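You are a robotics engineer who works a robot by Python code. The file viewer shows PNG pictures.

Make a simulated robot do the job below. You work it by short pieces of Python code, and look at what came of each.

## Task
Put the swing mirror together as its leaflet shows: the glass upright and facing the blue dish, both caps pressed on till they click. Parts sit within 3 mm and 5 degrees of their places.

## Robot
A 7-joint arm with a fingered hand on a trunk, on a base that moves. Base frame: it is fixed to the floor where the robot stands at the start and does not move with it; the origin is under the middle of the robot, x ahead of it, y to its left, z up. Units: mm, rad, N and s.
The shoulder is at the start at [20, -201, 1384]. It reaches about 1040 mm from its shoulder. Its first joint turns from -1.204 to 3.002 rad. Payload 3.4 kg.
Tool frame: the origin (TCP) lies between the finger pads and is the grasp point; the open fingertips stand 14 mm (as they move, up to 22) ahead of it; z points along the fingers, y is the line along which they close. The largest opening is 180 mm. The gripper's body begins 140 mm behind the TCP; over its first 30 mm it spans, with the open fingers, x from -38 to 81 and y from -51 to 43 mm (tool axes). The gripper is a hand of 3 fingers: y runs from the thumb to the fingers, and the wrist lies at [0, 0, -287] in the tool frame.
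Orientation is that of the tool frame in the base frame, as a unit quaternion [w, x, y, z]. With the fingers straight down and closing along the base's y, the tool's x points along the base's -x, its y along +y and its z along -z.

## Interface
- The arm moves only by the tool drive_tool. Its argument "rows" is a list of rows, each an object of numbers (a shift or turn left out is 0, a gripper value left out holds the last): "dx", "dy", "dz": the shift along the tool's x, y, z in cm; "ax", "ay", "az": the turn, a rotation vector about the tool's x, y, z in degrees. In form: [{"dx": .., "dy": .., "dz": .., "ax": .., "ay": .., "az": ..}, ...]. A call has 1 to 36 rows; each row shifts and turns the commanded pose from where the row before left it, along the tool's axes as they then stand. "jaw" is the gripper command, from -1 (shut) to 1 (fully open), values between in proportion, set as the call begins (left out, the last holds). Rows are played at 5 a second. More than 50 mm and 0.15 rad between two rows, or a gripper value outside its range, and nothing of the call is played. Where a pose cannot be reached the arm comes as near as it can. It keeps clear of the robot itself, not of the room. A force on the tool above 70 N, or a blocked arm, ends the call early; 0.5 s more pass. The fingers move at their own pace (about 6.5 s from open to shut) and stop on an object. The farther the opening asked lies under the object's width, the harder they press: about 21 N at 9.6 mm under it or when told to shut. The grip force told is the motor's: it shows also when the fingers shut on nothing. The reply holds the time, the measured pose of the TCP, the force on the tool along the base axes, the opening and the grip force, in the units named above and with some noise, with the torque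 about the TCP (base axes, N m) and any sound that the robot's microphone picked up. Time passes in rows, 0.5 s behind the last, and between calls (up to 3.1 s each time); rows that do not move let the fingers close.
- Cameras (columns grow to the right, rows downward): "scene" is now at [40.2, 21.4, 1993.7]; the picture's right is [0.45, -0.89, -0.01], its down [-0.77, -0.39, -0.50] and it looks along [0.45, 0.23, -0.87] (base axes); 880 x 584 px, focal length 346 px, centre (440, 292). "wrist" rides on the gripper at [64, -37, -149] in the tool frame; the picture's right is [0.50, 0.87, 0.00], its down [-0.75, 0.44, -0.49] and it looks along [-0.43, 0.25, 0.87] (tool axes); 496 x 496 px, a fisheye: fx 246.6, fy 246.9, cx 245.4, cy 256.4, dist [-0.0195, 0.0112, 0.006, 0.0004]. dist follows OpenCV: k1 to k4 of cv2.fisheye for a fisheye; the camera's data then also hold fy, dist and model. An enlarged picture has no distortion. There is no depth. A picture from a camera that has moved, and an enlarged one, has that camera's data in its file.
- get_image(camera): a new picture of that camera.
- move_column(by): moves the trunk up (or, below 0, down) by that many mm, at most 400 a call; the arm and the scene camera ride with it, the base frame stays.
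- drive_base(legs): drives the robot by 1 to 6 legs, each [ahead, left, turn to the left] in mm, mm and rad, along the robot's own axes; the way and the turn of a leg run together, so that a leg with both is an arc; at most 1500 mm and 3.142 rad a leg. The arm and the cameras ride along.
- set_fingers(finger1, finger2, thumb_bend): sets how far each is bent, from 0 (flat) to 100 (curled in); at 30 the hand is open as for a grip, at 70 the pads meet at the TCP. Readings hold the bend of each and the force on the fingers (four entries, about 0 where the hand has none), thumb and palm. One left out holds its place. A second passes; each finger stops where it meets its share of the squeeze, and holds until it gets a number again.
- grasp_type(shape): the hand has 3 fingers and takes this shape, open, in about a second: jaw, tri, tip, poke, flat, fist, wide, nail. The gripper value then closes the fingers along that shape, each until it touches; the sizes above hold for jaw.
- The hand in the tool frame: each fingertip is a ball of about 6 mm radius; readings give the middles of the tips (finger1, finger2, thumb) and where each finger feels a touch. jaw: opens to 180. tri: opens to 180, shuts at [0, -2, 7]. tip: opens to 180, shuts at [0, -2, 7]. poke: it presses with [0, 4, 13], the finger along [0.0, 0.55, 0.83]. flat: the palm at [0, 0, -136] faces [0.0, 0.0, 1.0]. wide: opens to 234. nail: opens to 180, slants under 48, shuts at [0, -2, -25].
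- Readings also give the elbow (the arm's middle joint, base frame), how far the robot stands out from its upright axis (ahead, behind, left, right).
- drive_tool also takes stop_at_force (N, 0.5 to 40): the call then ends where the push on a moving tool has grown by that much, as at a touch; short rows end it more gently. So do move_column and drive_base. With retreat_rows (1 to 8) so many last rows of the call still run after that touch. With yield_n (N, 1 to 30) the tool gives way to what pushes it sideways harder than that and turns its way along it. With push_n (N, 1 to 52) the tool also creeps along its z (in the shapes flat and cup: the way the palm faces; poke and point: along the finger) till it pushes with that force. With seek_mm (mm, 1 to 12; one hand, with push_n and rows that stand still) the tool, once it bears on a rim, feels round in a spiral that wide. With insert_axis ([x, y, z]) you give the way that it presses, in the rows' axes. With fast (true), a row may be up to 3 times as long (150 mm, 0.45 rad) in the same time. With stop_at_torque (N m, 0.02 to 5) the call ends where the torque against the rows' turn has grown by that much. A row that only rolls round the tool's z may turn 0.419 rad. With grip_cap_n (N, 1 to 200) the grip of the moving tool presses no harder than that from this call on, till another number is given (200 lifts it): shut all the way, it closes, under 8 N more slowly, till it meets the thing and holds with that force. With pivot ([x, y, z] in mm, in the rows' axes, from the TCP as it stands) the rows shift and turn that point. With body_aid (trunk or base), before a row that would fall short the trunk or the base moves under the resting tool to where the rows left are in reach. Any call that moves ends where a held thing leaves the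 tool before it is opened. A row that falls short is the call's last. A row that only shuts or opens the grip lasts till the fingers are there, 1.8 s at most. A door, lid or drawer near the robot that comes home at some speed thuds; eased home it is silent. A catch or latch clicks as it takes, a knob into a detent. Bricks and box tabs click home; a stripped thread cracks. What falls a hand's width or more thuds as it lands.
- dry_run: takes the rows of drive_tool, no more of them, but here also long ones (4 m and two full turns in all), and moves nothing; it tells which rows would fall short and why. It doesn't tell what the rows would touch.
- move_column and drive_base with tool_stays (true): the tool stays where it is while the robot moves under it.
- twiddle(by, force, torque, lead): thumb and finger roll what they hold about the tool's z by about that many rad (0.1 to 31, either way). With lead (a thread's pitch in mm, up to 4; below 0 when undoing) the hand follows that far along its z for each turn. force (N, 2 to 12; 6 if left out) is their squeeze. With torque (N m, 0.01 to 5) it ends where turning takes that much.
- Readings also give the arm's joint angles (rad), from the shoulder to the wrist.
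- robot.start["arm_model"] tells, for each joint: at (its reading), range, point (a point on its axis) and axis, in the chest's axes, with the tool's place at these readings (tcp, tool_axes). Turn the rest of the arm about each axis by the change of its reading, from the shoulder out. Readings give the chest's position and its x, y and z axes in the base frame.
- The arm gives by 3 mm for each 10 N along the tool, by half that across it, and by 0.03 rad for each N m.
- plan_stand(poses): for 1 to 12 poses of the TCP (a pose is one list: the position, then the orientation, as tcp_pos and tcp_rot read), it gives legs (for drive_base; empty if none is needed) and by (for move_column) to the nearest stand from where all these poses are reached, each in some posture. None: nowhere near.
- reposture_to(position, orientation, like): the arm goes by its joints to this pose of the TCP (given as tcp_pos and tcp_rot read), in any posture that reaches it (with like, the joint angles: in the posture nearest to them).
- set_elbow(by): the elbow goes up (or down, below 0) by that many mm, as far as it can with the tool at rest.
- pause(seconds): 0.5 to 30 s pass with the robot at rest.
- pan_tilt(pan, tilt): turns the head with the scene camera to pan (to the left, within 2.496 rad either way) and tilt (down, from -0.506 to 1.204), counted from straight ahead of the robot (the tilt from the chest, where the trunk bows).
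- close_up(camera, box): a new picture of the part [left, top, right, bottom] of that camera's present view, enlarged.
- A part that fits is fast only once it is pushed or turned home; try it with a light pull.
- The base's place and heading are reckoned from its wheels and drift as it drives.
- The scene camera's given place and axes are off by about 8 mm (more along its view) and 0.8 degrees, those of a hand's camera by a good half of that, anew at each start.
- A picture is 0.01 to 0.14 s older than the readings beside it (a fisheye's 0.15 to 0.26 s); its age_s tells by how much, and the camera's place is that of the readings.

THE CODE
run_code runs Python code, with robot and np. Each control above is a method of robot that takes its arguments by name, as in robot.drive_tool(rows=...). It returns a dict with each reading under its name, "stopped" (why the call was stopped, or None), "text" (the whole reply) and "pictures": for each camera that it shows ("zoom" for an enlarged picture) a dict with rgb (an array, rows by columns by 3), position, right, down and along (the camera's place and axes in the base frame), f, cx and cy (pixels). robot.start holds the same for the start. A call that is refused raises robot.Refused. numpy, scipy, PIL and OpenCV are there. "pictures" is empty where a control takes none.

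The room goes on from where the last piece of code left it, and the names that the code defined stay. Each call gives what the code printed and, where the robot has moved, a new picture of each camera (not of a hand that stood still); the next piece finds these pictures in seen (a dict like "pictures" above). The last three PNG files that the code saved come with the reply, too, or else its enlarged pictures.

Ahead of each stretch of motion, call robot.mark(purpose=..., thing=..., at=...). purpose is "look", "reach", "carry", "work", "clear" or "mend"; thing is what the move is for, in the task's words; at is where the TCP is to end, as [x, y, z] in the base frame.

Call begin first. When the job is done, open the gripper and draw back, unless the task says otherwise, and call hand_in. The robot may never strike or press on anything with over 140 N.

Request:
begin()

```text
The code runs in /workdir/runs/start0.
time_s: 0.0
tcp_pos: [482.8, -356.6, 1112.0]
tcp_rot: [-0.001, 0.001, 1.0, 0.001]
wrist_force: [0.6, 0.2, -0.1]
ft_torque: [0.01, 0.04, -0.01]
finger_gap: 179.6
gripper_force: 0.0
shape: jaw
bend: [30.0, 30.0, 30.0]
finger forces: [0.0, 0.0, 0.0, 0.0, 0.1, 0.0]
fingertips: [[83.2, 48.1, 6.8], [-83.3, 48.0, 7.1], [0.2, -96.1, 6.9]]
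joint angles: [1.511, 1.239, -1.445, 2.101, 1.585, -1.642, -0.709]
elbow: [174.2, -553.2, 1379.6]
trunk travel left (down, up): [-489.0, 53.0]
robot x, y, heading: [-0.9, 3.0, 0.005]
stands out: [576.0, 255.0, 238.0, 637.0]
chest position: [3.9, -8.7, 1383.7]
chest axes: [[1.0, 0.0, -0.0038], [0.0, 1.0, 0.0054], [0.0038, -0.0054, 1.0]]
head pan, tilt: [0.464, 1.045]
at 0 s; pictures: scene, wrist
```

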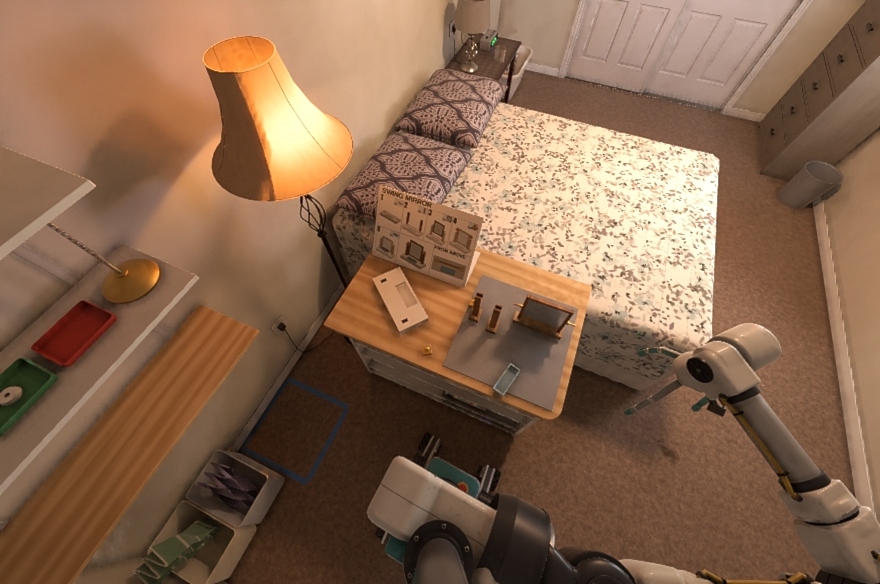

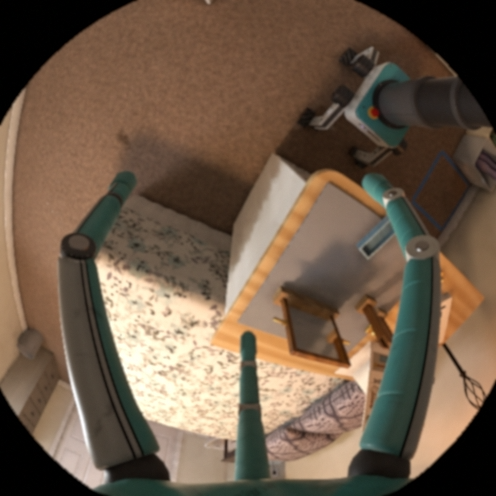

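```python
from PIL import Image
import cv2
print(robot.start.keys())
Z={}
def cu(name,box,cam='scene',save=True):
    r=robot.close_up(camera=cam,box=box)
    p=r['pictures']['zoom']; Z[name]=p
    if save: Image.fromarray(p['rgb']).save(name+'.png')
    return p
p=cu('leaf',[365,178,495,295])
print({k:(v if k!='rgb' else v.shape) for k,v in p.items()})
cu('table',[320,230,600,430]);
print({k:(v if k!='rgb' else v.shape) for k,v in robot.start['pictures']['scene'].items()})
print(robot.start['arm_model'])
```

```text
dict_keys(['stopped', 'text', 'time_s', 'tcp_pos', 'tcp_rot', 'wrist_force', 'ft_torque', 'finger_gap', 'gripper_force', 'shape', 'bend', 'finger forces', 'fingertips', 'joint angles', 'elbow', 'trunk travel left (down, up)', 'robot x, y, heading', 'stands out', 'chest position', 'chest axes', 'head pan, tilt', 'pictures', 'arm_model'])
{'position': array([  40.2,   21.4, 1993.7]), 'right': array([ 0.4482, -0.8939, -0.0059]), 'down': array([-0.7747, -0.3852, -0.5015]), 'along': array([ 0.446 ,  0.2293, -0.8652]), 'f': 1726.6, 'cx': 489.9, 'cy': 569.0, 'age_s': 0.126, 'rgb': (584, 880, 3)}
{'position': array([  40.2,   21.4, 1993.7]), 'right': array([ 0.4482, -0.8939, -0.0059]), 'down': array([-0.7747, -0.3852, -0.5015]), 'along': array([ 0.446 ,  0.2293, -0.8652]), 'f': 345.9, 'cx': 440.0, 'cy': 292.0, 'age_s': 0.126, 'rgb': (584, 880, 3)}
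{'at': [1.51093, 1.23953, -1.44443, 2.10225, 1.58424, -1.64253, -0.7086], 'range': [[-1.15192, 2.96706], [-0.40143, 2.56563], [-2.56563, 2.56563], [0.03491, 2.51327], [-2.86234, 2.86234], [-2.00713, 2.00713], [-3.00197, 3.00197]], 'point': [[17.0, -118.5, 1.2], [17.0, -193.4, 1.7], [54.5, -302.6, 0.1], [172.2, -547.0, -1.3], [270.3, -481.8, 7.1], [477.5, -341.9, 24.0], [477.8, -342.5, -31.0]], 'axis': [[0.0, -1.0, 0.0054], [-0.0576, -0.0054, -0.9983], [0.3247, -0.9457, -0.0136], [-0.0619, -0.0356, 0.9975], [0.649, 0.7578, 0.0673], [0.759, -0.651, 0.0103], [0.005, -0.01, -0.9999]], 'slides': [False, False, False, False, False, False, False], 'tcp': [478.9, -344.8, -263.2], 'tool_axes': [[-1.0, 0.0003, -0.005], [0.0004, 0.9999, -0.01], [0.005, -0.01, -0.9999]]}
at 0 s; pictures: leaf.png, table.png
```

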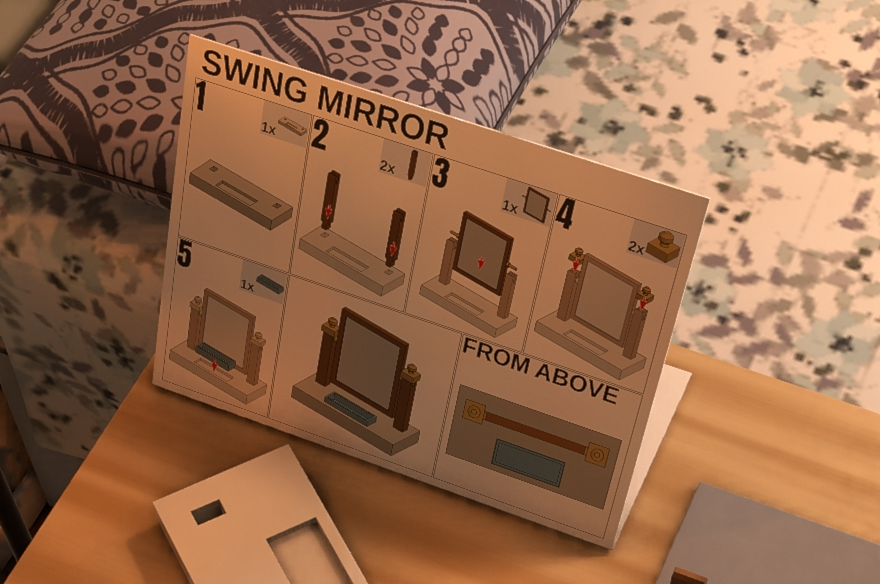

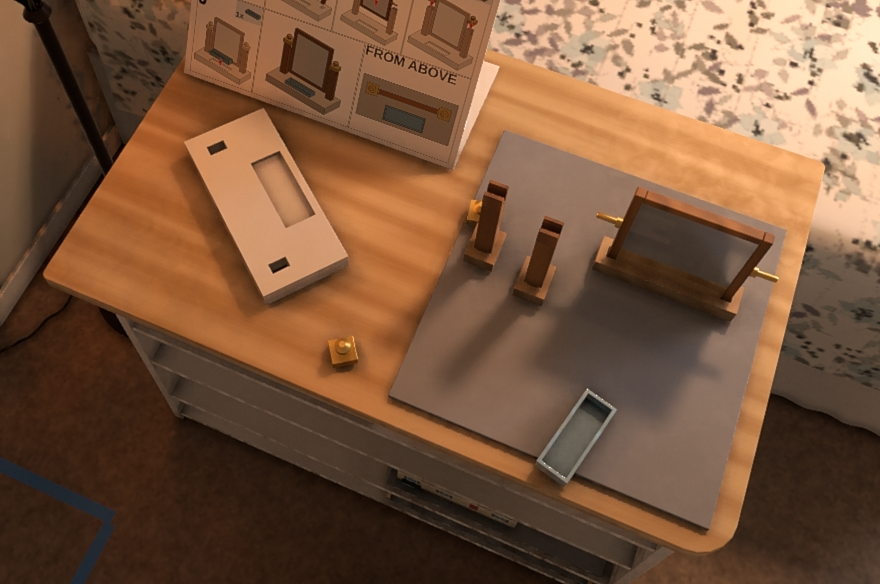

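```python
def cu6(name,u,v,cam='scene',z=6):
    W,H=(880,584) if cam=='scene' else (496,496)
    return cu(name,[u-W/2/z,v-H/2/z,u+W/2/z,v+H/2/z],cam)
def crop(p,box,s,name,g=1.0):
    im=p['rgb'] if isinstance(p,dict) else p
    im=im[box[1]:box[3],box[0]:box[2]]
    if g!=1.0: im=(255*(im/255.)**g).astype(np.uint8)
    im=cv2.resize(im,None,fx=s,fy=s,interpolation=cv2.INTER_CUBIC)
    Image.fromarray(im).save(name+'.png')
def avg(box,cam='scene',n=6):
    ps=[robot.close_up(camera=cam,box=box)['pictures']['zoom'] for i in range(n)]
    p=dict(ps[0]); p['rgb']=np.mean([q['rgb'].astype(float) for q in ps],0).round().astype(np.uint8); return p
p=avg([375,185,485,285])
print(p['f'],p['cx'],p['cy'])
q=Z['leaf']
src=np.array([[190,34],[709,200],[613,548],[152,384]],np.float32)
src=((src-[q['cx'],q['cy']])/q['f']*p['f']+[p['cx'],p['cy']]).astype(np.float32)
M=cv2.getPerspectiveTransform(src,np.array([[0,0],[1500,0],[1500,1100],[0,1100]],np.float32))
im=cv2.warpPerspective(p['rgb'],M,(1500,1100),flags=cv2.INTER_CUBIC)
im=np.clip(255*(im/np.array([200,150,120.]))**0.8,0,255).astype(np.uint8)
Image.fromarray(im).save('leafw.png')
```

```text
2020.2 498.4 624.9
at 0 s; pictures: leafw.png
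```

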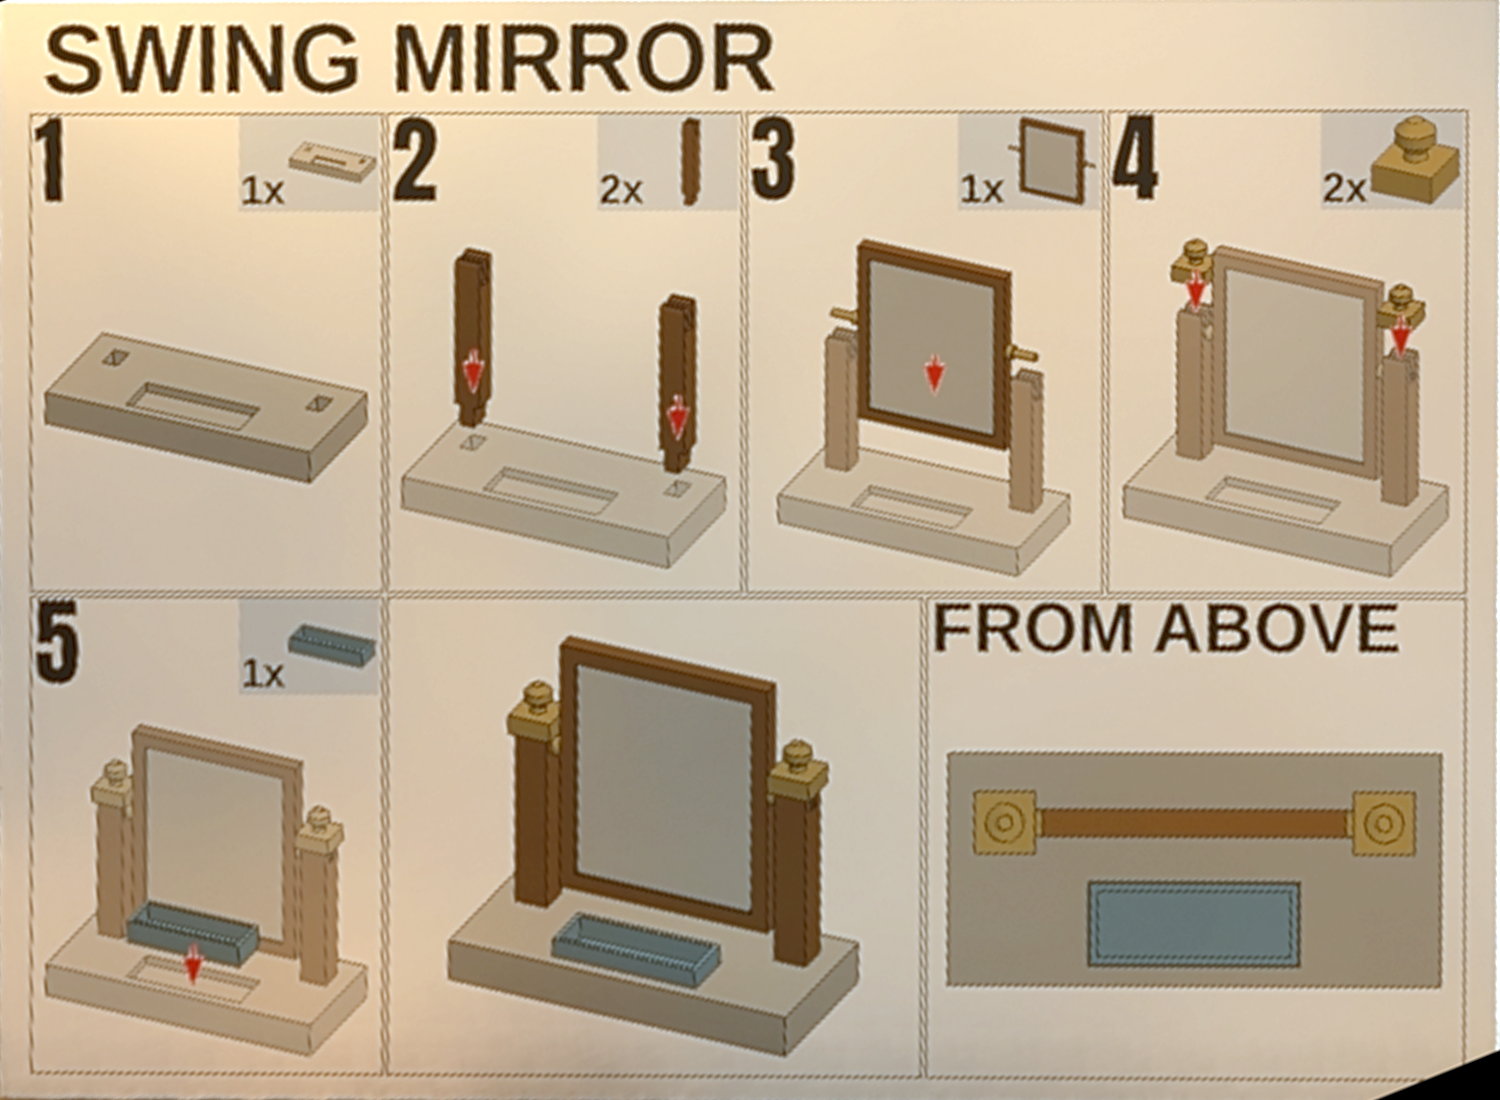

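```python
def box6(u,v,z=6,cam='scene'):
    W,H=(880,584) if cam=='scene' else (496,496)
    return [u-W/2/z,v-H/2/z,u+W/2/z,v+H/2/z]
Z['base0']=avg(box6(405,310)); Z['parts0']=avg(box6(520,315)); Z['dish0']=avg(box6(490,375))
crop(Z['base0'],[150,0,750,584],2,'a',0.8)
crop(Z['parts0'],[100,100,820,500],2,'b',0.6)
Z['w0']=avg([260,230,420,390],'wrist')
crop(Z['w0'],[0,0,496,496],2,'c',0.7)
print({k:(v if k!='rgb' else v.shape) for k,v in Z['w0'].items()})
print({k:(v if k!='rgb' else v.shape) for k,v in robot.start['pictures']['wrist'].items()})
```

```text
{'position': array([ 420. , -394.2, 1260. ]), 'right': array([-0.5002,  0.8659,  0.001 ]), 'down': array([0.7545, 0.4353, 0.4913]), 'along': array([ 0.425 ,  0.2465, -0.871 ]), 'f': 531.3, 'cx': -31.7, 'cy': 81.1, 'age_s': 0.182, 'rgb': (496, 496, 3)}
{'position': array([ 420. , -394.2, 1260. ]), 'right': array([-0.5002,  0.8659,  0.001 ]), 'down': array([0.7545, 0.4353, 0.4913]), 'along': array([ 0.425 ,  0.2465, -0.871 ]), 'f': 246.6, 'cx': 245.4, 'cy': 256.4, 'fy': 246.9, 'dist': array([-0.0195,  0.0112,  0.006 ,  0.0004]), 'model': 'fisheye', 'age_s': 0.182, 'rgb': (496, 496, 3)}
at 0 s; pictures: a.png, b.png, c.png
```

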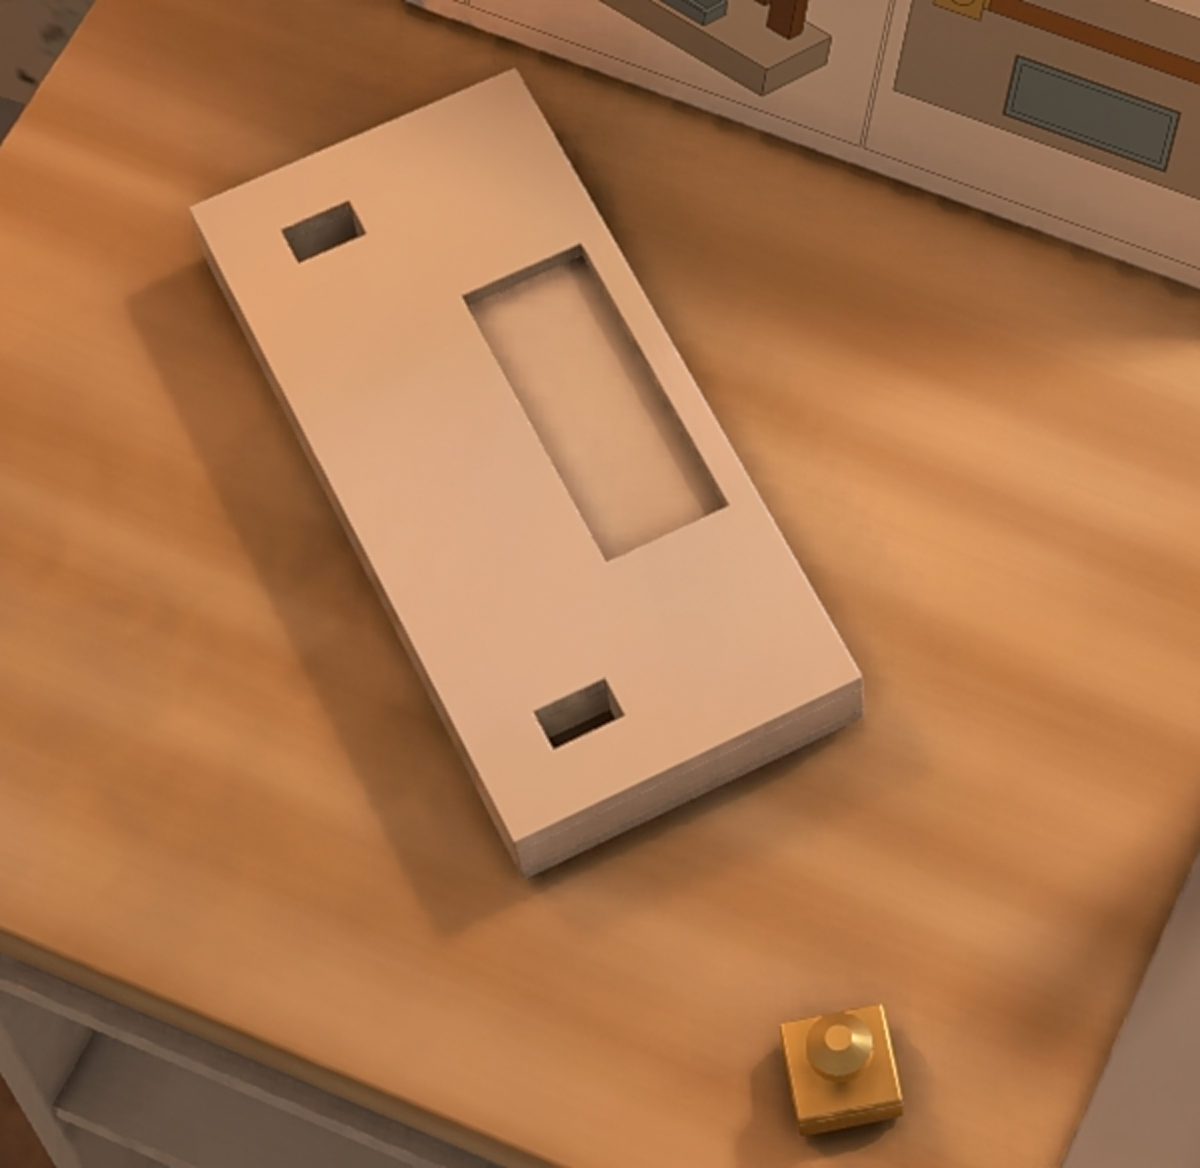

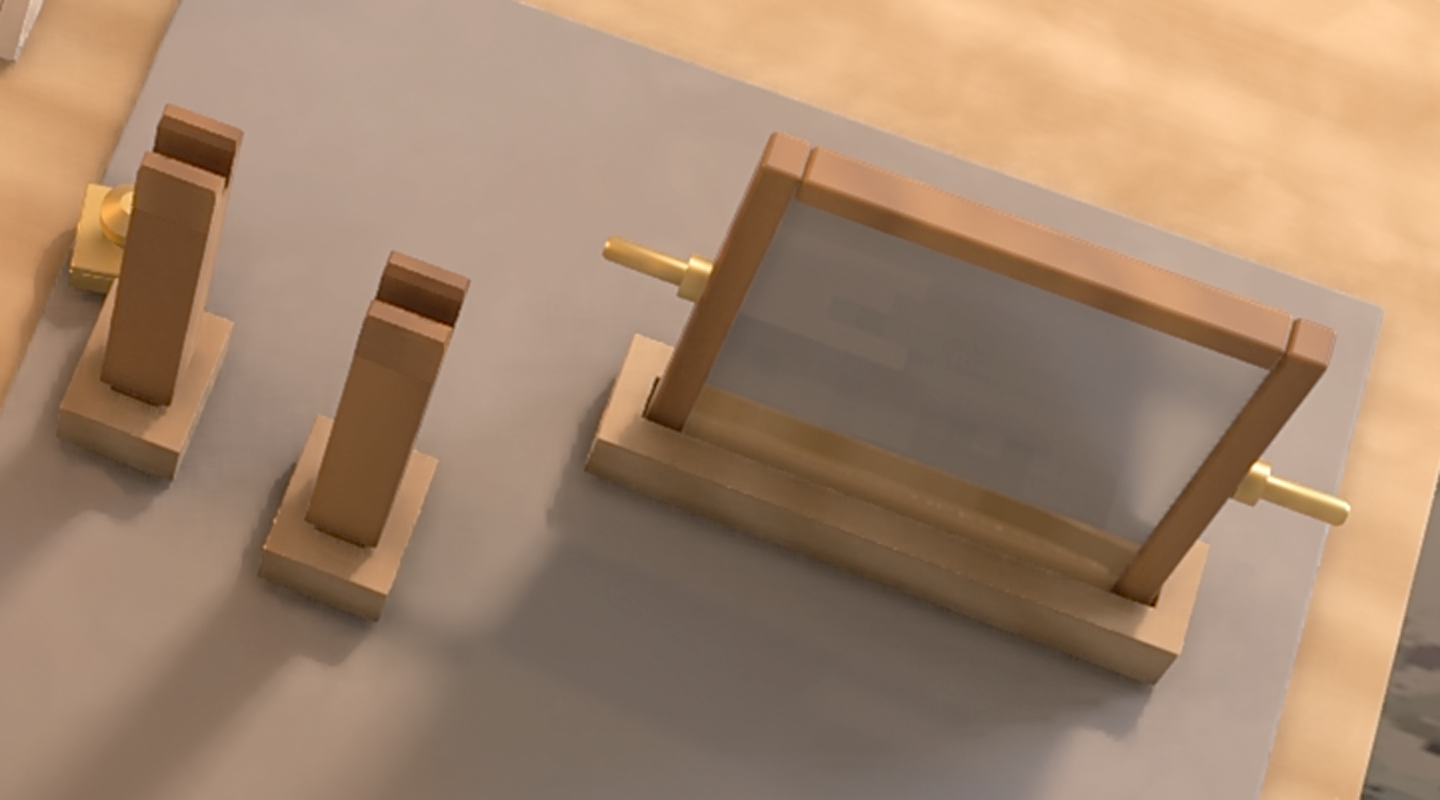

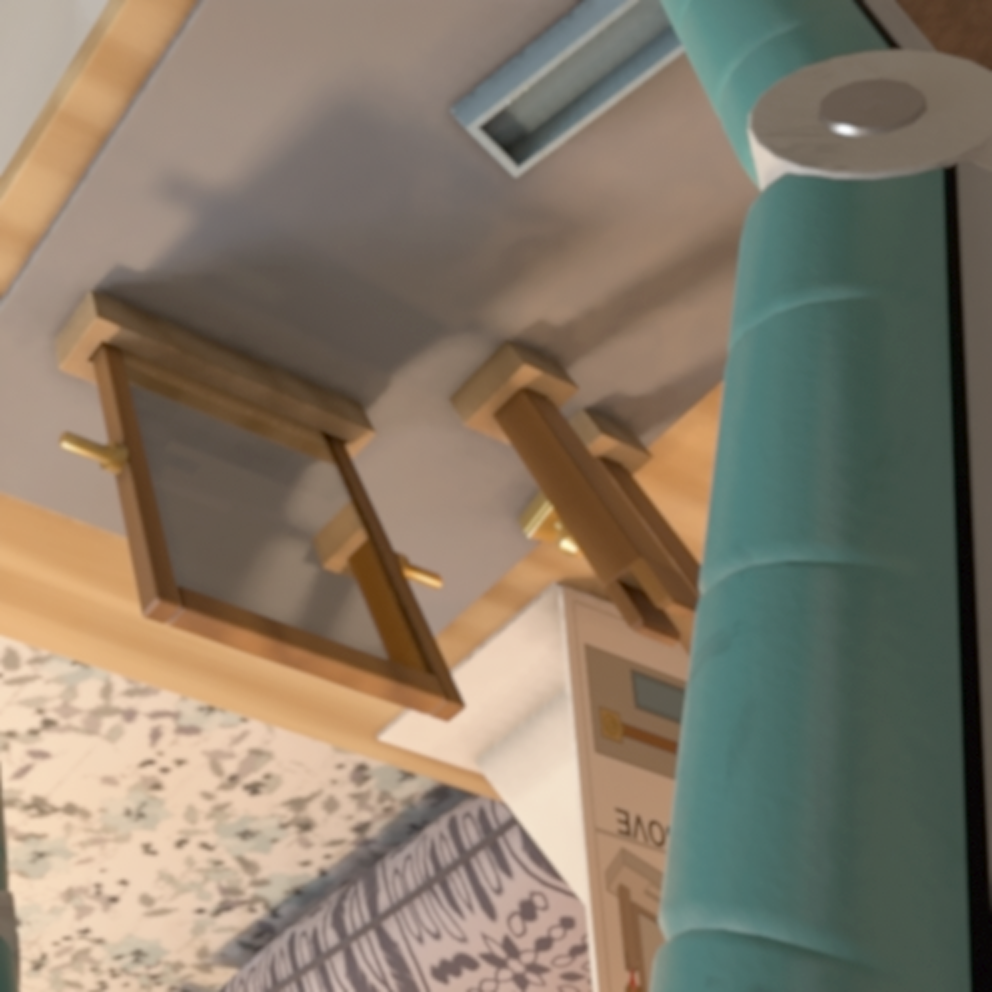

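```python
from scipy.spatial.transform import Rotation as Rot
from scipy.optimize import least_squares
np.set_printoptions(precision=2,suppress=True,linewidth=150)
def CR(p): 
    M=np.array([p['right'],p['down'],p['along']]).T
    U,S,Vt=np.linalg.svd(M); return U@Vt
def ray(p,uv):
    if p.get('model')=='fisheye':
        K=np.array([[p['f'],0,p['cx']],[0,p['fy'],p['cy']],[0,0,1]])
        x=cv2.fisheye.undistortPoints(np.array([[uv]],float),K,np.array(p['dist']))[0,0]
        d=np.array([x[0],x[1],1])
    else: d=np.array([(uv[0]-p['cx'])/p['f'],(uv[1]-p['cy'])/p['f'],1])
    d=CR(p)@d; return np.array(p['position'],float),d/np.linalg.norm(d)
def proj(p,X):
    X=np.atleast_2d(np.array(X,float)); c=(X-p['position'])@CR(p)
    if p.get('model')=='fisheye':
        r=np.hypot(c[:,0],c[:,1]); th=np.arctan2(r,c[:,2]); k=p['dist']
        td=th*(1+k[0]*th**2+k[1]*th**4+k[2]*th**6+k[3]*th**8)
        return np.c_[p['cx']+p['f']*td*c[:,0]/r,p['cy']+p['fy']*td*c[:,1]/r]
    return np.c_[p['cx']+p['f']*c[:,0]/c[:,2],p['cy']+p['f']*c[:,1]/c[:,2]]
def onz(p,uv,z):
    o,d=ray(p,uv); return o+d*(z-o[2])/d[2]
def tri(obs):
    A=np.zeros((3,3));b=np.zeros(3);rs=[ray(p,uv) for p,uv in obs]
    for o,d in rs:
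        P=np.eye(3)-np.outer(d,d);A+=P;b+=P@o
    X=np.linalg.solve(A,b)
    return X,np.array([np.linalg.norm(np.cross(X-o,d)) for o,d in rs])
B=lambda u,v:(100+u/2,100+v/2); C=lambda u,v:(u/2,v/2); A_=lambda u,v:(150+u/2,v/2)
for n,s,w in [('stand corner bot',(1155,683),(95,293)),('stand corner top',(1177,653),(101,315)),('pinR',(1345,514),(64,440)),('pinL',(606,246),(441,582)),('mirTR near',(1325,372),(158,597)),('mirTR far',(1335,333),(144,614)),('mirTL far',(776,131),(449,718)),('p2 stand',(377,620),(511,343)),('p2 stand top',(386,593),(525,362)),('p2 top far right',(470,281),(632,625))]:
    print(n,*tri([(Z['parts0'],B(*s)),(Z['w0'],C(*w))]))
crop(Z['dish0'],[400,150,700,450],3,'a',0.7)
```

```text
stand corner bot [ 672.41 -148.91  796.37] [1.06 1.06]
stand corner top [ 672.58 -148.96  817.12] [0.14 0.14]
pinR [ 693.25 -168.11  898.16] [0.62 0.62]
pinL [682.08  53.41 894.99] [0.04 0.04]
mirTR near [ 685.75 -138.18  976.41] [0.59 0.59]
mirTR far [ 697.64 -137.08  976.65] [0.15 0.15]
mirTL far [690.5   21.31 974.53] [1.04 1.04]
p2 stand [586.88  73.75 792.5 ] [1.16 1.16]
p2 stand top [587.81  73.83 809.14] [0.14 0.14]
p2 top far right [622.89  82.44 948.15] [0.33 0.33]
at 0 s; pictures: a.png
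```

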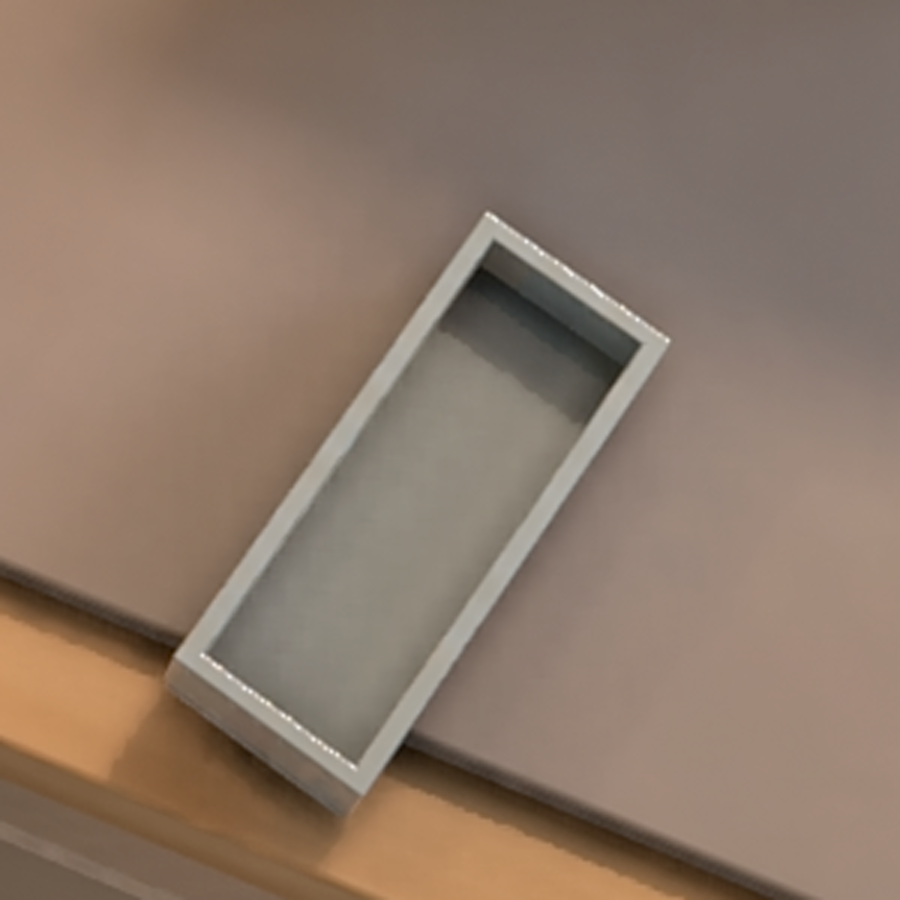

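```python
zt=790
def quad(p,pts,z,name):
    P=np.array([onz(p,q,z) for q in pts]); c=P.mean(0)
    e=[P[(i+1)%4]-P[i] for i in range(4)]
    print(name,'c',c,'len',np.array([np.linalg.norm(x) for x in e]),'ang',np.array([np.degrees(np.arctan2(x[1],x[0])) for x in e])); return P
def height(p,bot,top,z):
    X=onz(p,bot,z); o,d=ray(p,top); t=((X-o)[:2]@d[:2])/(d[:2]@d[:2]); return o+t*d,X
b0=Z['base0']
print(height(b0,A_(527,878),A_(517,841),zt),height(b0,A_(862,716),A_(862,677),zt))
zb=818
Pb=quad(b0,[A_(190,208),A_(515,68),A_(862,677),A_(517,841)],zb,'base');print(Pb)
quad(b0,[A_(281,230),A_(349,201),A_(366,233),A_(298,263)],zb,'holeFar')
quad(b0,[A_(534,712),A_(606,679),A_(625,714),A_(553,749)],zb,'holeNear')
quad(b0,[A_(462,295),A_(582,244),A_(729,505),A_(607,561)],zb,'recess')
quad(b0,[A_(781,1023),A_(882,1004),A_(902,1099),A_(798,1119)],806,'cap1')
p0=Z['parts0']
quad(p0,[B(392,251),B(470,281),B(451,329),B(372,298)],948,'post2')
quad(p0,[B(167,104),B(243,132),B(223,179),B(146,151)],948,'post1')
quad(p0,[B(776,131),B(1335,333),B(1325,372),B(762,165)],975,'mirror')
print('cap2',onz(p0,B(88,184),810),onz(p0,B(71,263),810),onz(p0,B(132,205),828))
D=lambda u,v:(400+u/3,150+v/3)
quad(Z['dish0'],[D(487,211),D(670,340),D(362,795),D(175,656)],815,'dish')
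t=Z['table']
print([onz(t,q,zt) for q in [(42,277),(735,555),(825,160),(455,168),(499,65),(186,75)]])
print([onz(t,q,zt+3) for q in [(389,397),(707,528),(786,230),(505,131)]])
l=Z['leaf']
print(tri([(l,(613,548)),(Z['w0'],C(560,585))]),tri([(l,(691,373)),(Z['w0'],C(378,738))]))
```

```text
(array([429.69, 390.39, 818.82]), array([429.73, 390.35, 790.  ])) (array([526.65, 321.44, 818.36]), array([526.13, 322.28, 790.  ]))
base c [554.05 462.8  818.  ] len [119.85 261.78 118.97 261.48] ang [ -35.38 -125.44  144.48   54.75]
[[580.86 604.2  818.  ]
 [678.57 534.82 818.  ]
 [526.8  321.53 818.  ]
 [429.96 390.65 818.  ]]
holeFar c [592.79 559.14 818.  ] len [24.66 14.34 24.7  14.64] ang [ -35.84 -125.58  144.87   54.27]
holeNear c [476.23 394.78 818.  ] len [24.76 13.78 24.93 14.35] ang [ -36.03 -125.13  145.27   54.18]
recess c [577.   446.52 818.  ] len [ 43.51 111.89  43.28 112.49] ang [ -36.4  -125.5   144.39   54.61]
cap1 c [415.08 270.87 806.  ] len [31.14 30.98 31.71 31.04] ang [ -52.17 -141.37  127.94   37.59]
post2 c [614.59  93.81 948.  ] len [23.47 16.7  23.68 16.58] ang [ -87.86 -177.19   91.87    2.08]
post1 c [630.5  170.55 948.  ] len [23.52 16.98 23.63 17.17] ang [ -87.11 -176.77   93.33    2.85]
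mirror c [688.87 -58.38 975.  ] len [158.69  12.94 159.33  12.22] ang [ -87.3  -176.32   92.44    0.76]
cap2 [678.22 215.03 810.  ] [649.14 208.03 810.  ] [667.76 196.33 828.  ]
dish c [441.94 -26.81 815.  ] len [ 41.67 109.72  41.8  109.77] ang [-101.66  168.7    78.42  -11.36]
[array([333.15, 673.23, 790.  ]), array([ 401.43, -237.02,  790.  ]), array([ 965.27, -196.32,  790.  ]), array([724.68, 258.63, 790.  ]), array([914.49, 274.06, 790.  ]), array([693.68, 678.34, 790.  ])]
[array([390.39, 194.76, 793.  ]), array([ 414.81, -199.22,  793.  ]), array([ 831.66, -176.84,  793.  ]), array([809.84, 220.09, 793.  ])]
(array([725.6 , 261.11, 783.55]), array([0.72, 0.72])) (array([918.4 , 274.93, 780.12]), array([0.97, 0.97]))
at 0 s; pictures: none, as the robot has not moved
```

```python
s0=robot.start['pictures']['scene']
Z['floor']=cu('floor',[200,330,600,584])
Z['hand0']=cu('hand0',[610,310,790,430])
def Rt(psi,tilt=0):
    a=np.radians(psi); y=np.array([np.cos(a),np.sin(a),0]); z=np.array([0,0,-1.]); x=np.cross(y,z)
    return Rot.from_matrix(np.c_[x,y,z])*Rot.from_rotvec([np.radians(tilt),0,0])
def wq(R): q=R.as_quat(); return [float(q[3]),float(q[0]),float(q[1]),float(q[2])]
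def qR(q): return Rot.from_quat([q[1],q[2],q[3],q[0]])
poses=[([612,94,915],92),([628,170,915],92),([593,559,940],55),([476,395,940],55),([593,559,1000],55),([689,-58,965],3),([689,-58,1080],3),([534,477,1080],145),([415,271,815],38),([668,196,815],74),([442,-27,812],79),([577,446,835],145)]
print(robot.plan_stand(poses=[list(map(float,p))+wq(Rt(a)) for p,a in poses]))
for q in [(370,372),(515,435),(348,405),(305,482),(283,480),(430,435),(492,467),(345,340)]: print(q,onz(s0,q,0))
print(onz(s0,(260,332),750),onz(s0,(260,332),450))
```

```text
{'stopped': None, 'text': 'legs: [[75.0, 375.0, 0.0], [0.0, 0.0, 0.262]]\nby: 0.0', 'legs': [[75.0, 375.0, 0.0], [0.0, 0.0, 0.262]], 'by': 0.0, 'pictures': {}}
(370, 372) [398.51 674.75   0.  ]
(515, 435) [ 454.09 -208.35    0.  ]
(348, 405) [183.21 683.58   0.  ]
(305, 482) [-230.36  663.52    0.  ]
(283, 480) [-273.35  769.15    0.  ]
(430, 435) [249.86 199.75   0.  ]
(492, 467) [ 256.42 -156.53    0.  ]
(345, 340) [500.4  921.69   0.  ]
[206.68 899.94 750.  ] [ 246.84 1111.86  450.  ]
at 0 s; pictures: scene, wrist, floor.png, hand0.png
```

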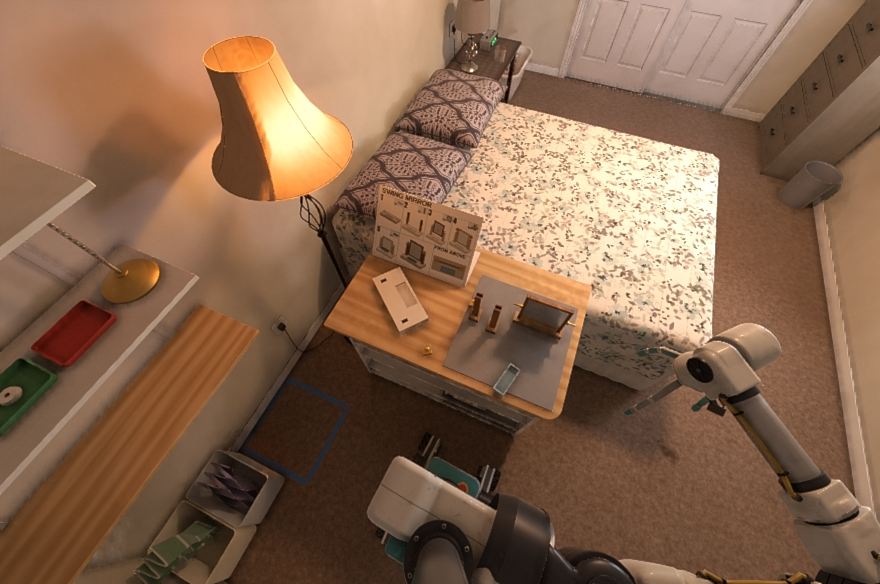

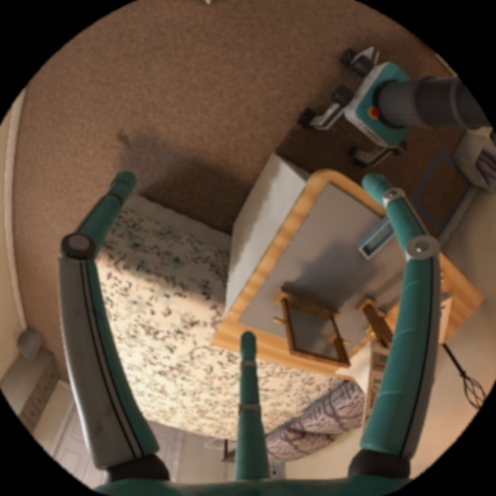

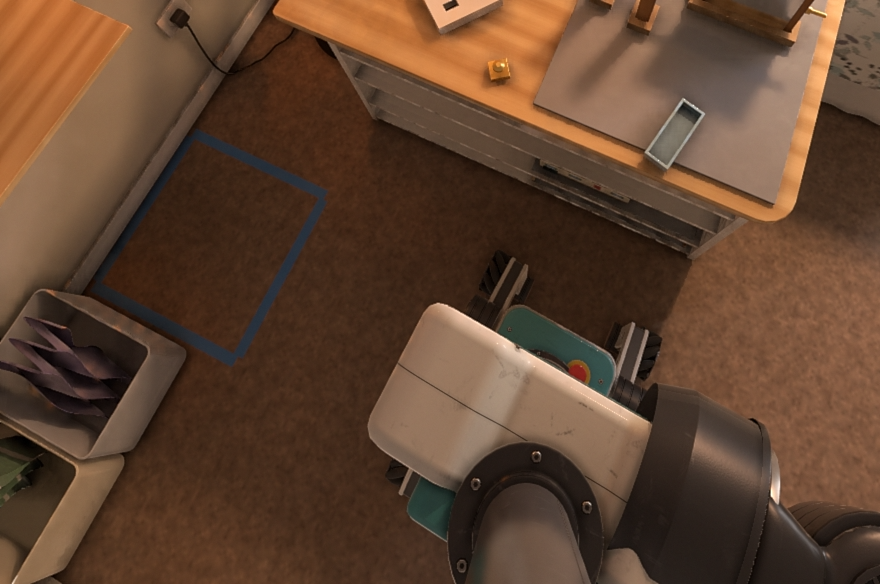

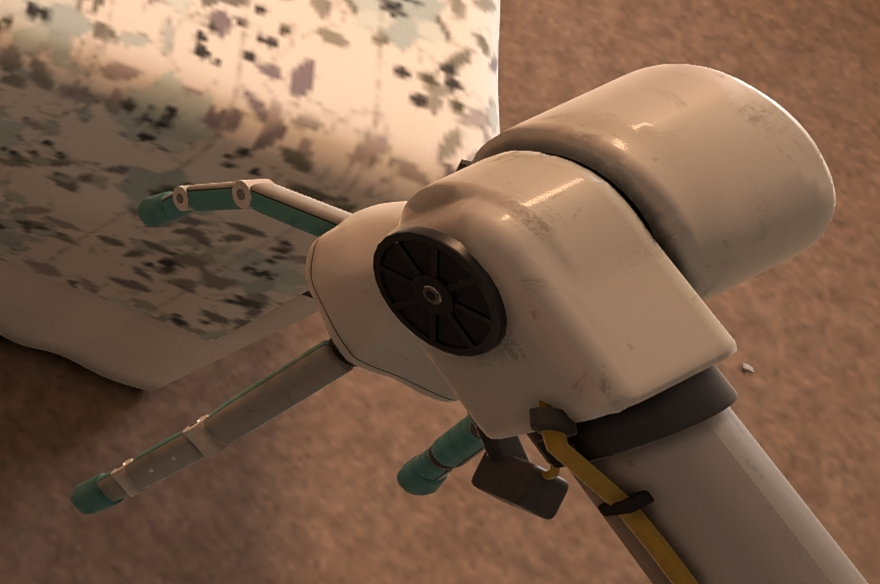

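```python
st=robot.start
def T(r): return np.array(r['tcp_pos'],float),qR(r['tcp_rot'])
P0,R0=T(st)
tips=np.array(st['fingertips']); W=P0+R0.apply(tips)
w=st['pictures']['wrist']
print(proj(w,W))
ims=[]
for i,uv in enumerate(proj(w,W)):
    p=avg(box6(uv[0],uv[1],6,'wrist'),'wrist',3); Z['wtip0_%d'%i]=p
    im=p['rgb'].copy(); c=proj(p,W[i])[0]; d=((W[i]-p['position'])@CR(p))[2]
    cv2.circle(im,tuple(int(x) for x in c),int(6*p['f']/d),(255,0,0),1); ims.append(im); print(p['f'],p['cx'],p['cy'],p['along'],c)
Image.fromarray(np.hstack(ims)).save('a.png')
p=Z['hand0']=avg(box6(680,385)); im=p['rgb'].copy()
for i in range(3):
    c=proj(p,W[i])[0]; d=((W[i]-p['position'])@CR(p))[2]
    cv2.circle(im,tuple(int(x) for x in c),int(6*p['f']/d),(255,0,0),1)
crop(im,[50,0,800,584],2,'b',0.7)
```

```text
[[368.92 177.44]
 [246.18 334.13]
 [124.94 176.13]]
921.6 -322.8 619.6 [ 0.42  0.25 -0.87] [205.68 282.18]
1292.7 243.4 -192.5 [ 0.42  0.25 -0.87] [247.63 229.31]
934.3 809.6 628.9 [ 0.42  0.25 -0.87] [289.04 282.45]
at 0 s; pictures: a.png, b.png
```

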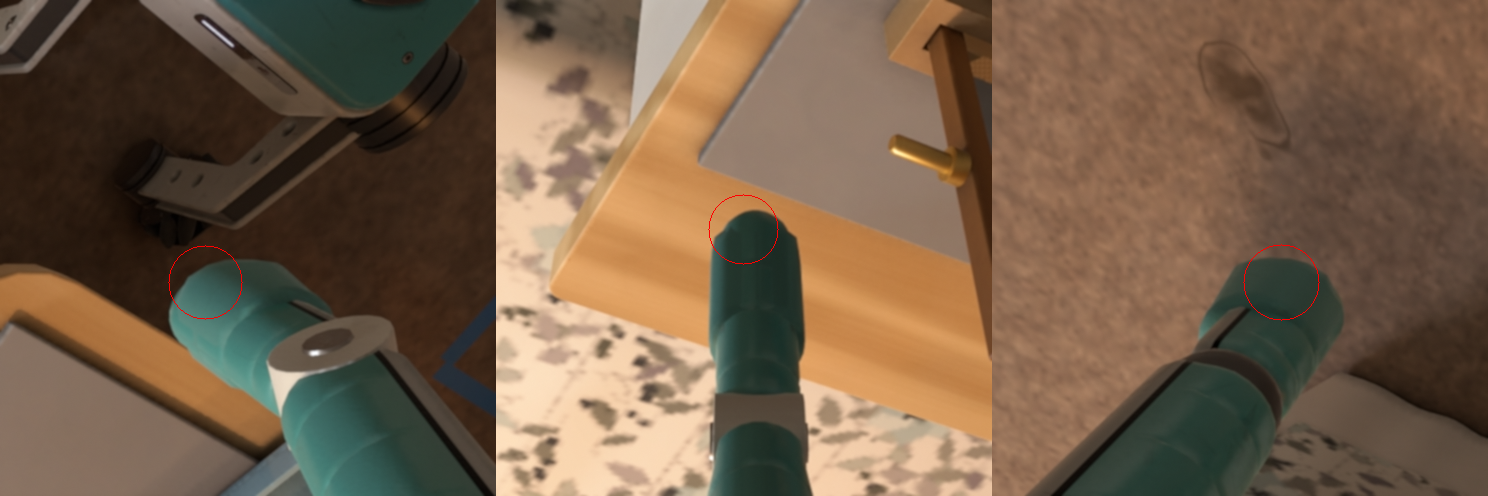

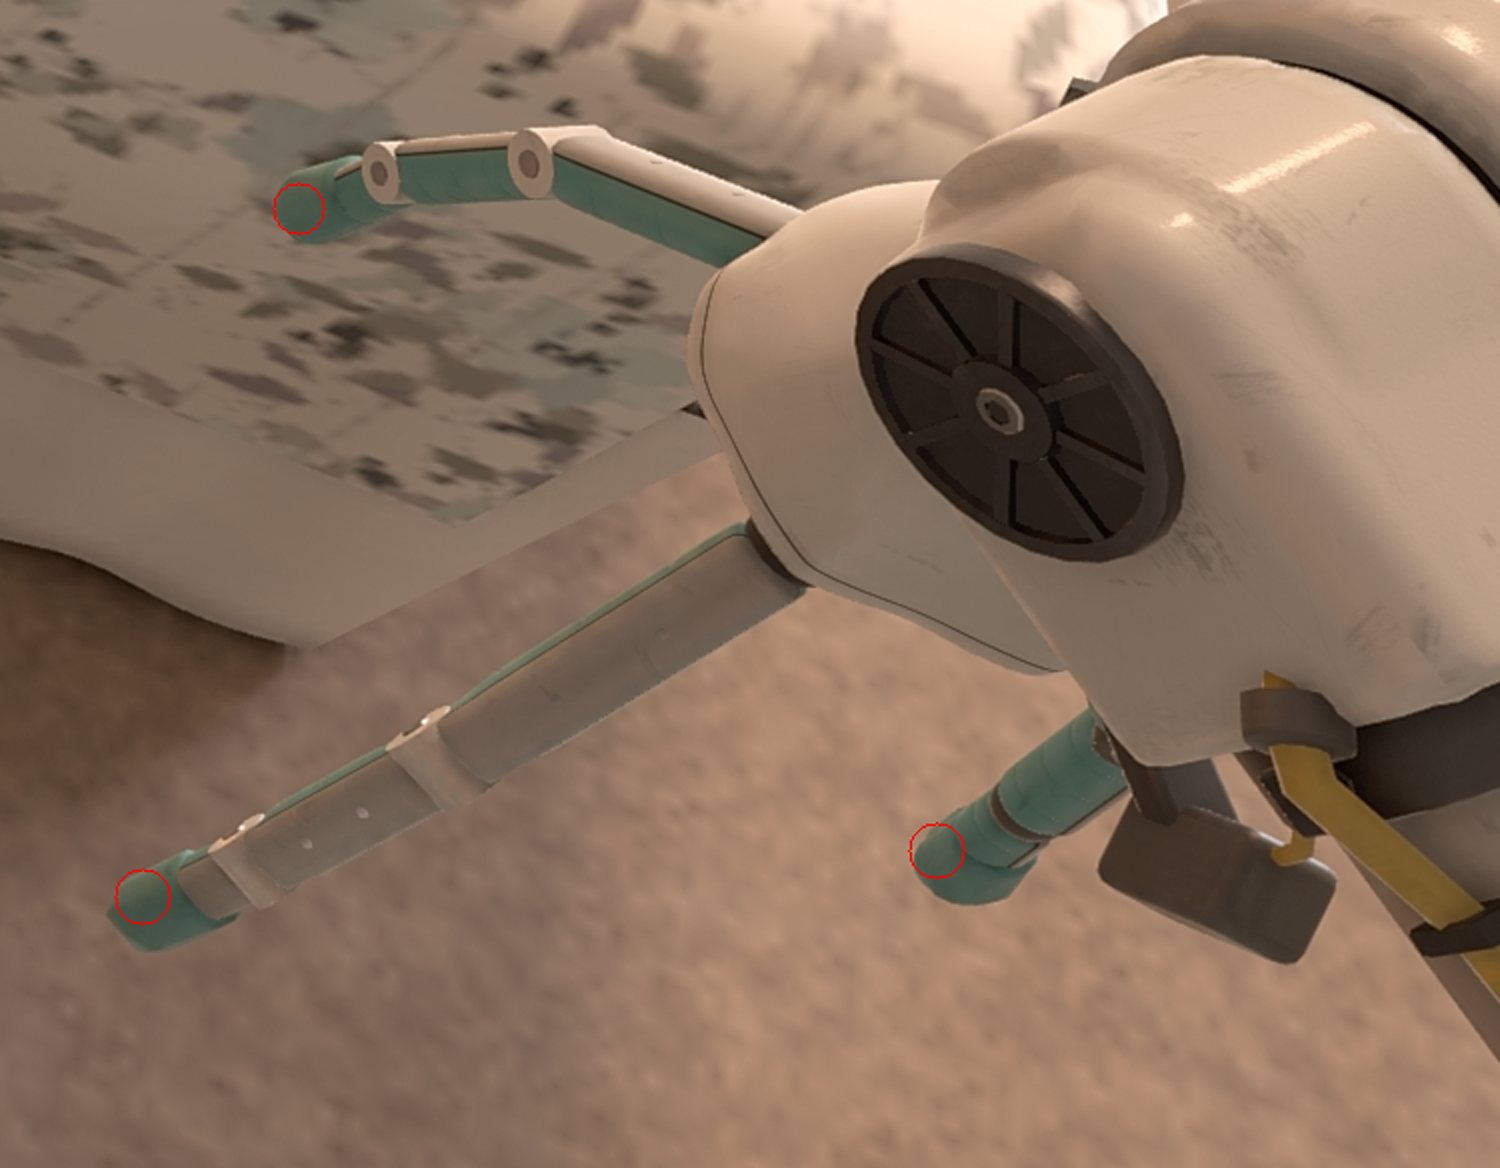

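```python
Z['w0b']=avg(box6(310,325,4,'wrist'),'wrist',4)
Z['w0c']=avg(box6(375,315,6,'wrist'),'wrist',4)
Z['w0d']=avg(box6(378,238,6,'wrist'),'wrist',4)
robot.mark(purpose='reach',thing='first post',at=[586,172,1112])
r=robot.drive_base(legs=[[75,364,0.3]])
print(r['text']); last=r; r1=r
```

```text
time_s: 3.0
tcp_pos: [589.9, 168.6, 1113.1]
tcp_rot: [-0.001, -0.151, 0.989, 0.001]
wrist_force: [-0.2, -0.4, -0.7]
ft_torque: [-0.01, 0.01, 0.0]
finger_gap: 179.6
gripper_force: 0.0
shape: jaw
bend: [30.0, 30.0, 30.0]
finger forces: [0.0, 0.0, 0.0, 0.0, 0.1, 0.0]
fingertips: [[83.2, 48.1, 6.8], [-83.3, 48.0, 7.1], [0.2, -96.1, 6.9]]
joint angles: [1.511, 1.239, -1.443, 2.101, 1.587, -1.644, -0.709]
elbow: [355.5, -112.8, 1376.4]
trunk travel left (down, up): [-489.0, 53.0]
robot x, y, heading: [24.3, 365.0, 0.306]
stands out: [576.0, 259.0, 256.0, 636.0]
chest position: [28.5, 358.0, 1383.7]
chest axes: [[0.954, 0.2997, -0.0038], [-0.2997, 0.954, 0.0053], [0.0052, -0.0039, 1.0]]
head pan, tilt: [0.464, 1.045]
at 3 s; pictures: scene, wrist, 062_zoom.png, 063_zoom.png, 064_zoom.png
```

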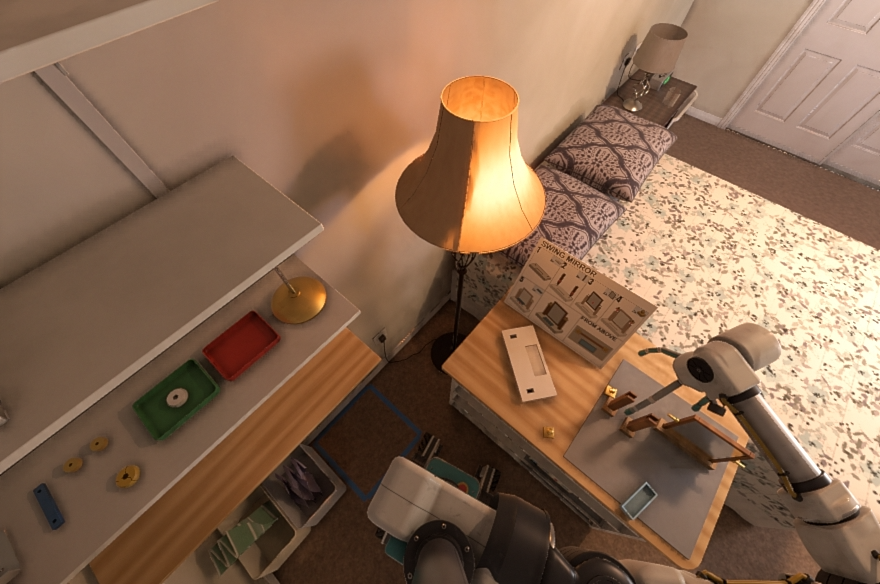

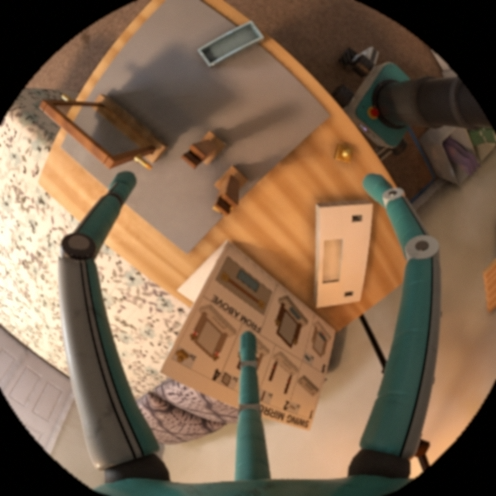

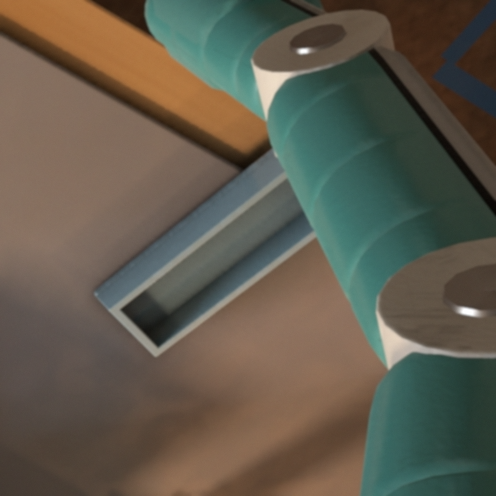

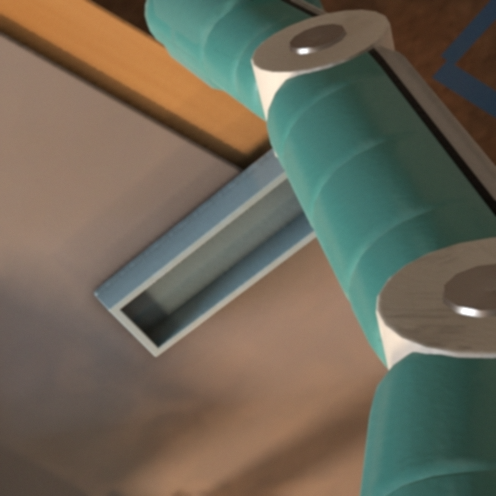

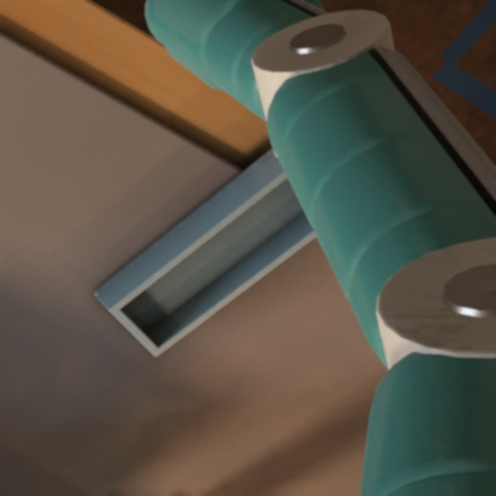

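```python
Z['base1']=avg(box6(530,365),n=4); Z['parts1']=avg(box6(680,425,5.5),n=4); Z['dish1']=avg(box6(600,472,5.5),n=4)
Z['wbase1']=avg([285,196,403,314],'wrist',4); Z['wposts1']=avg(box6(213,172,5.5,'wrist'),'wrist',4)
Z['wmir1']=avg([35,65,170,200],'wrist',4); Z['wdish1']=avg(box6(231,45,6,'wrist'),'wrist',4); Z['wcap1']=avg(box6(340,140,6,'wrist'),'wrist',4)
crop(Z['base1'],[240,20,640,560],2.5,'a',0.8)
crop(Z['parts1'],[0,50,880,560],2,'b',0.6)
crop(Z['wposts1'],[0,0,496,496],2.5,'c',0.6)
```

```text
at 3 s; pictures: a.png, b.png, c.png
```

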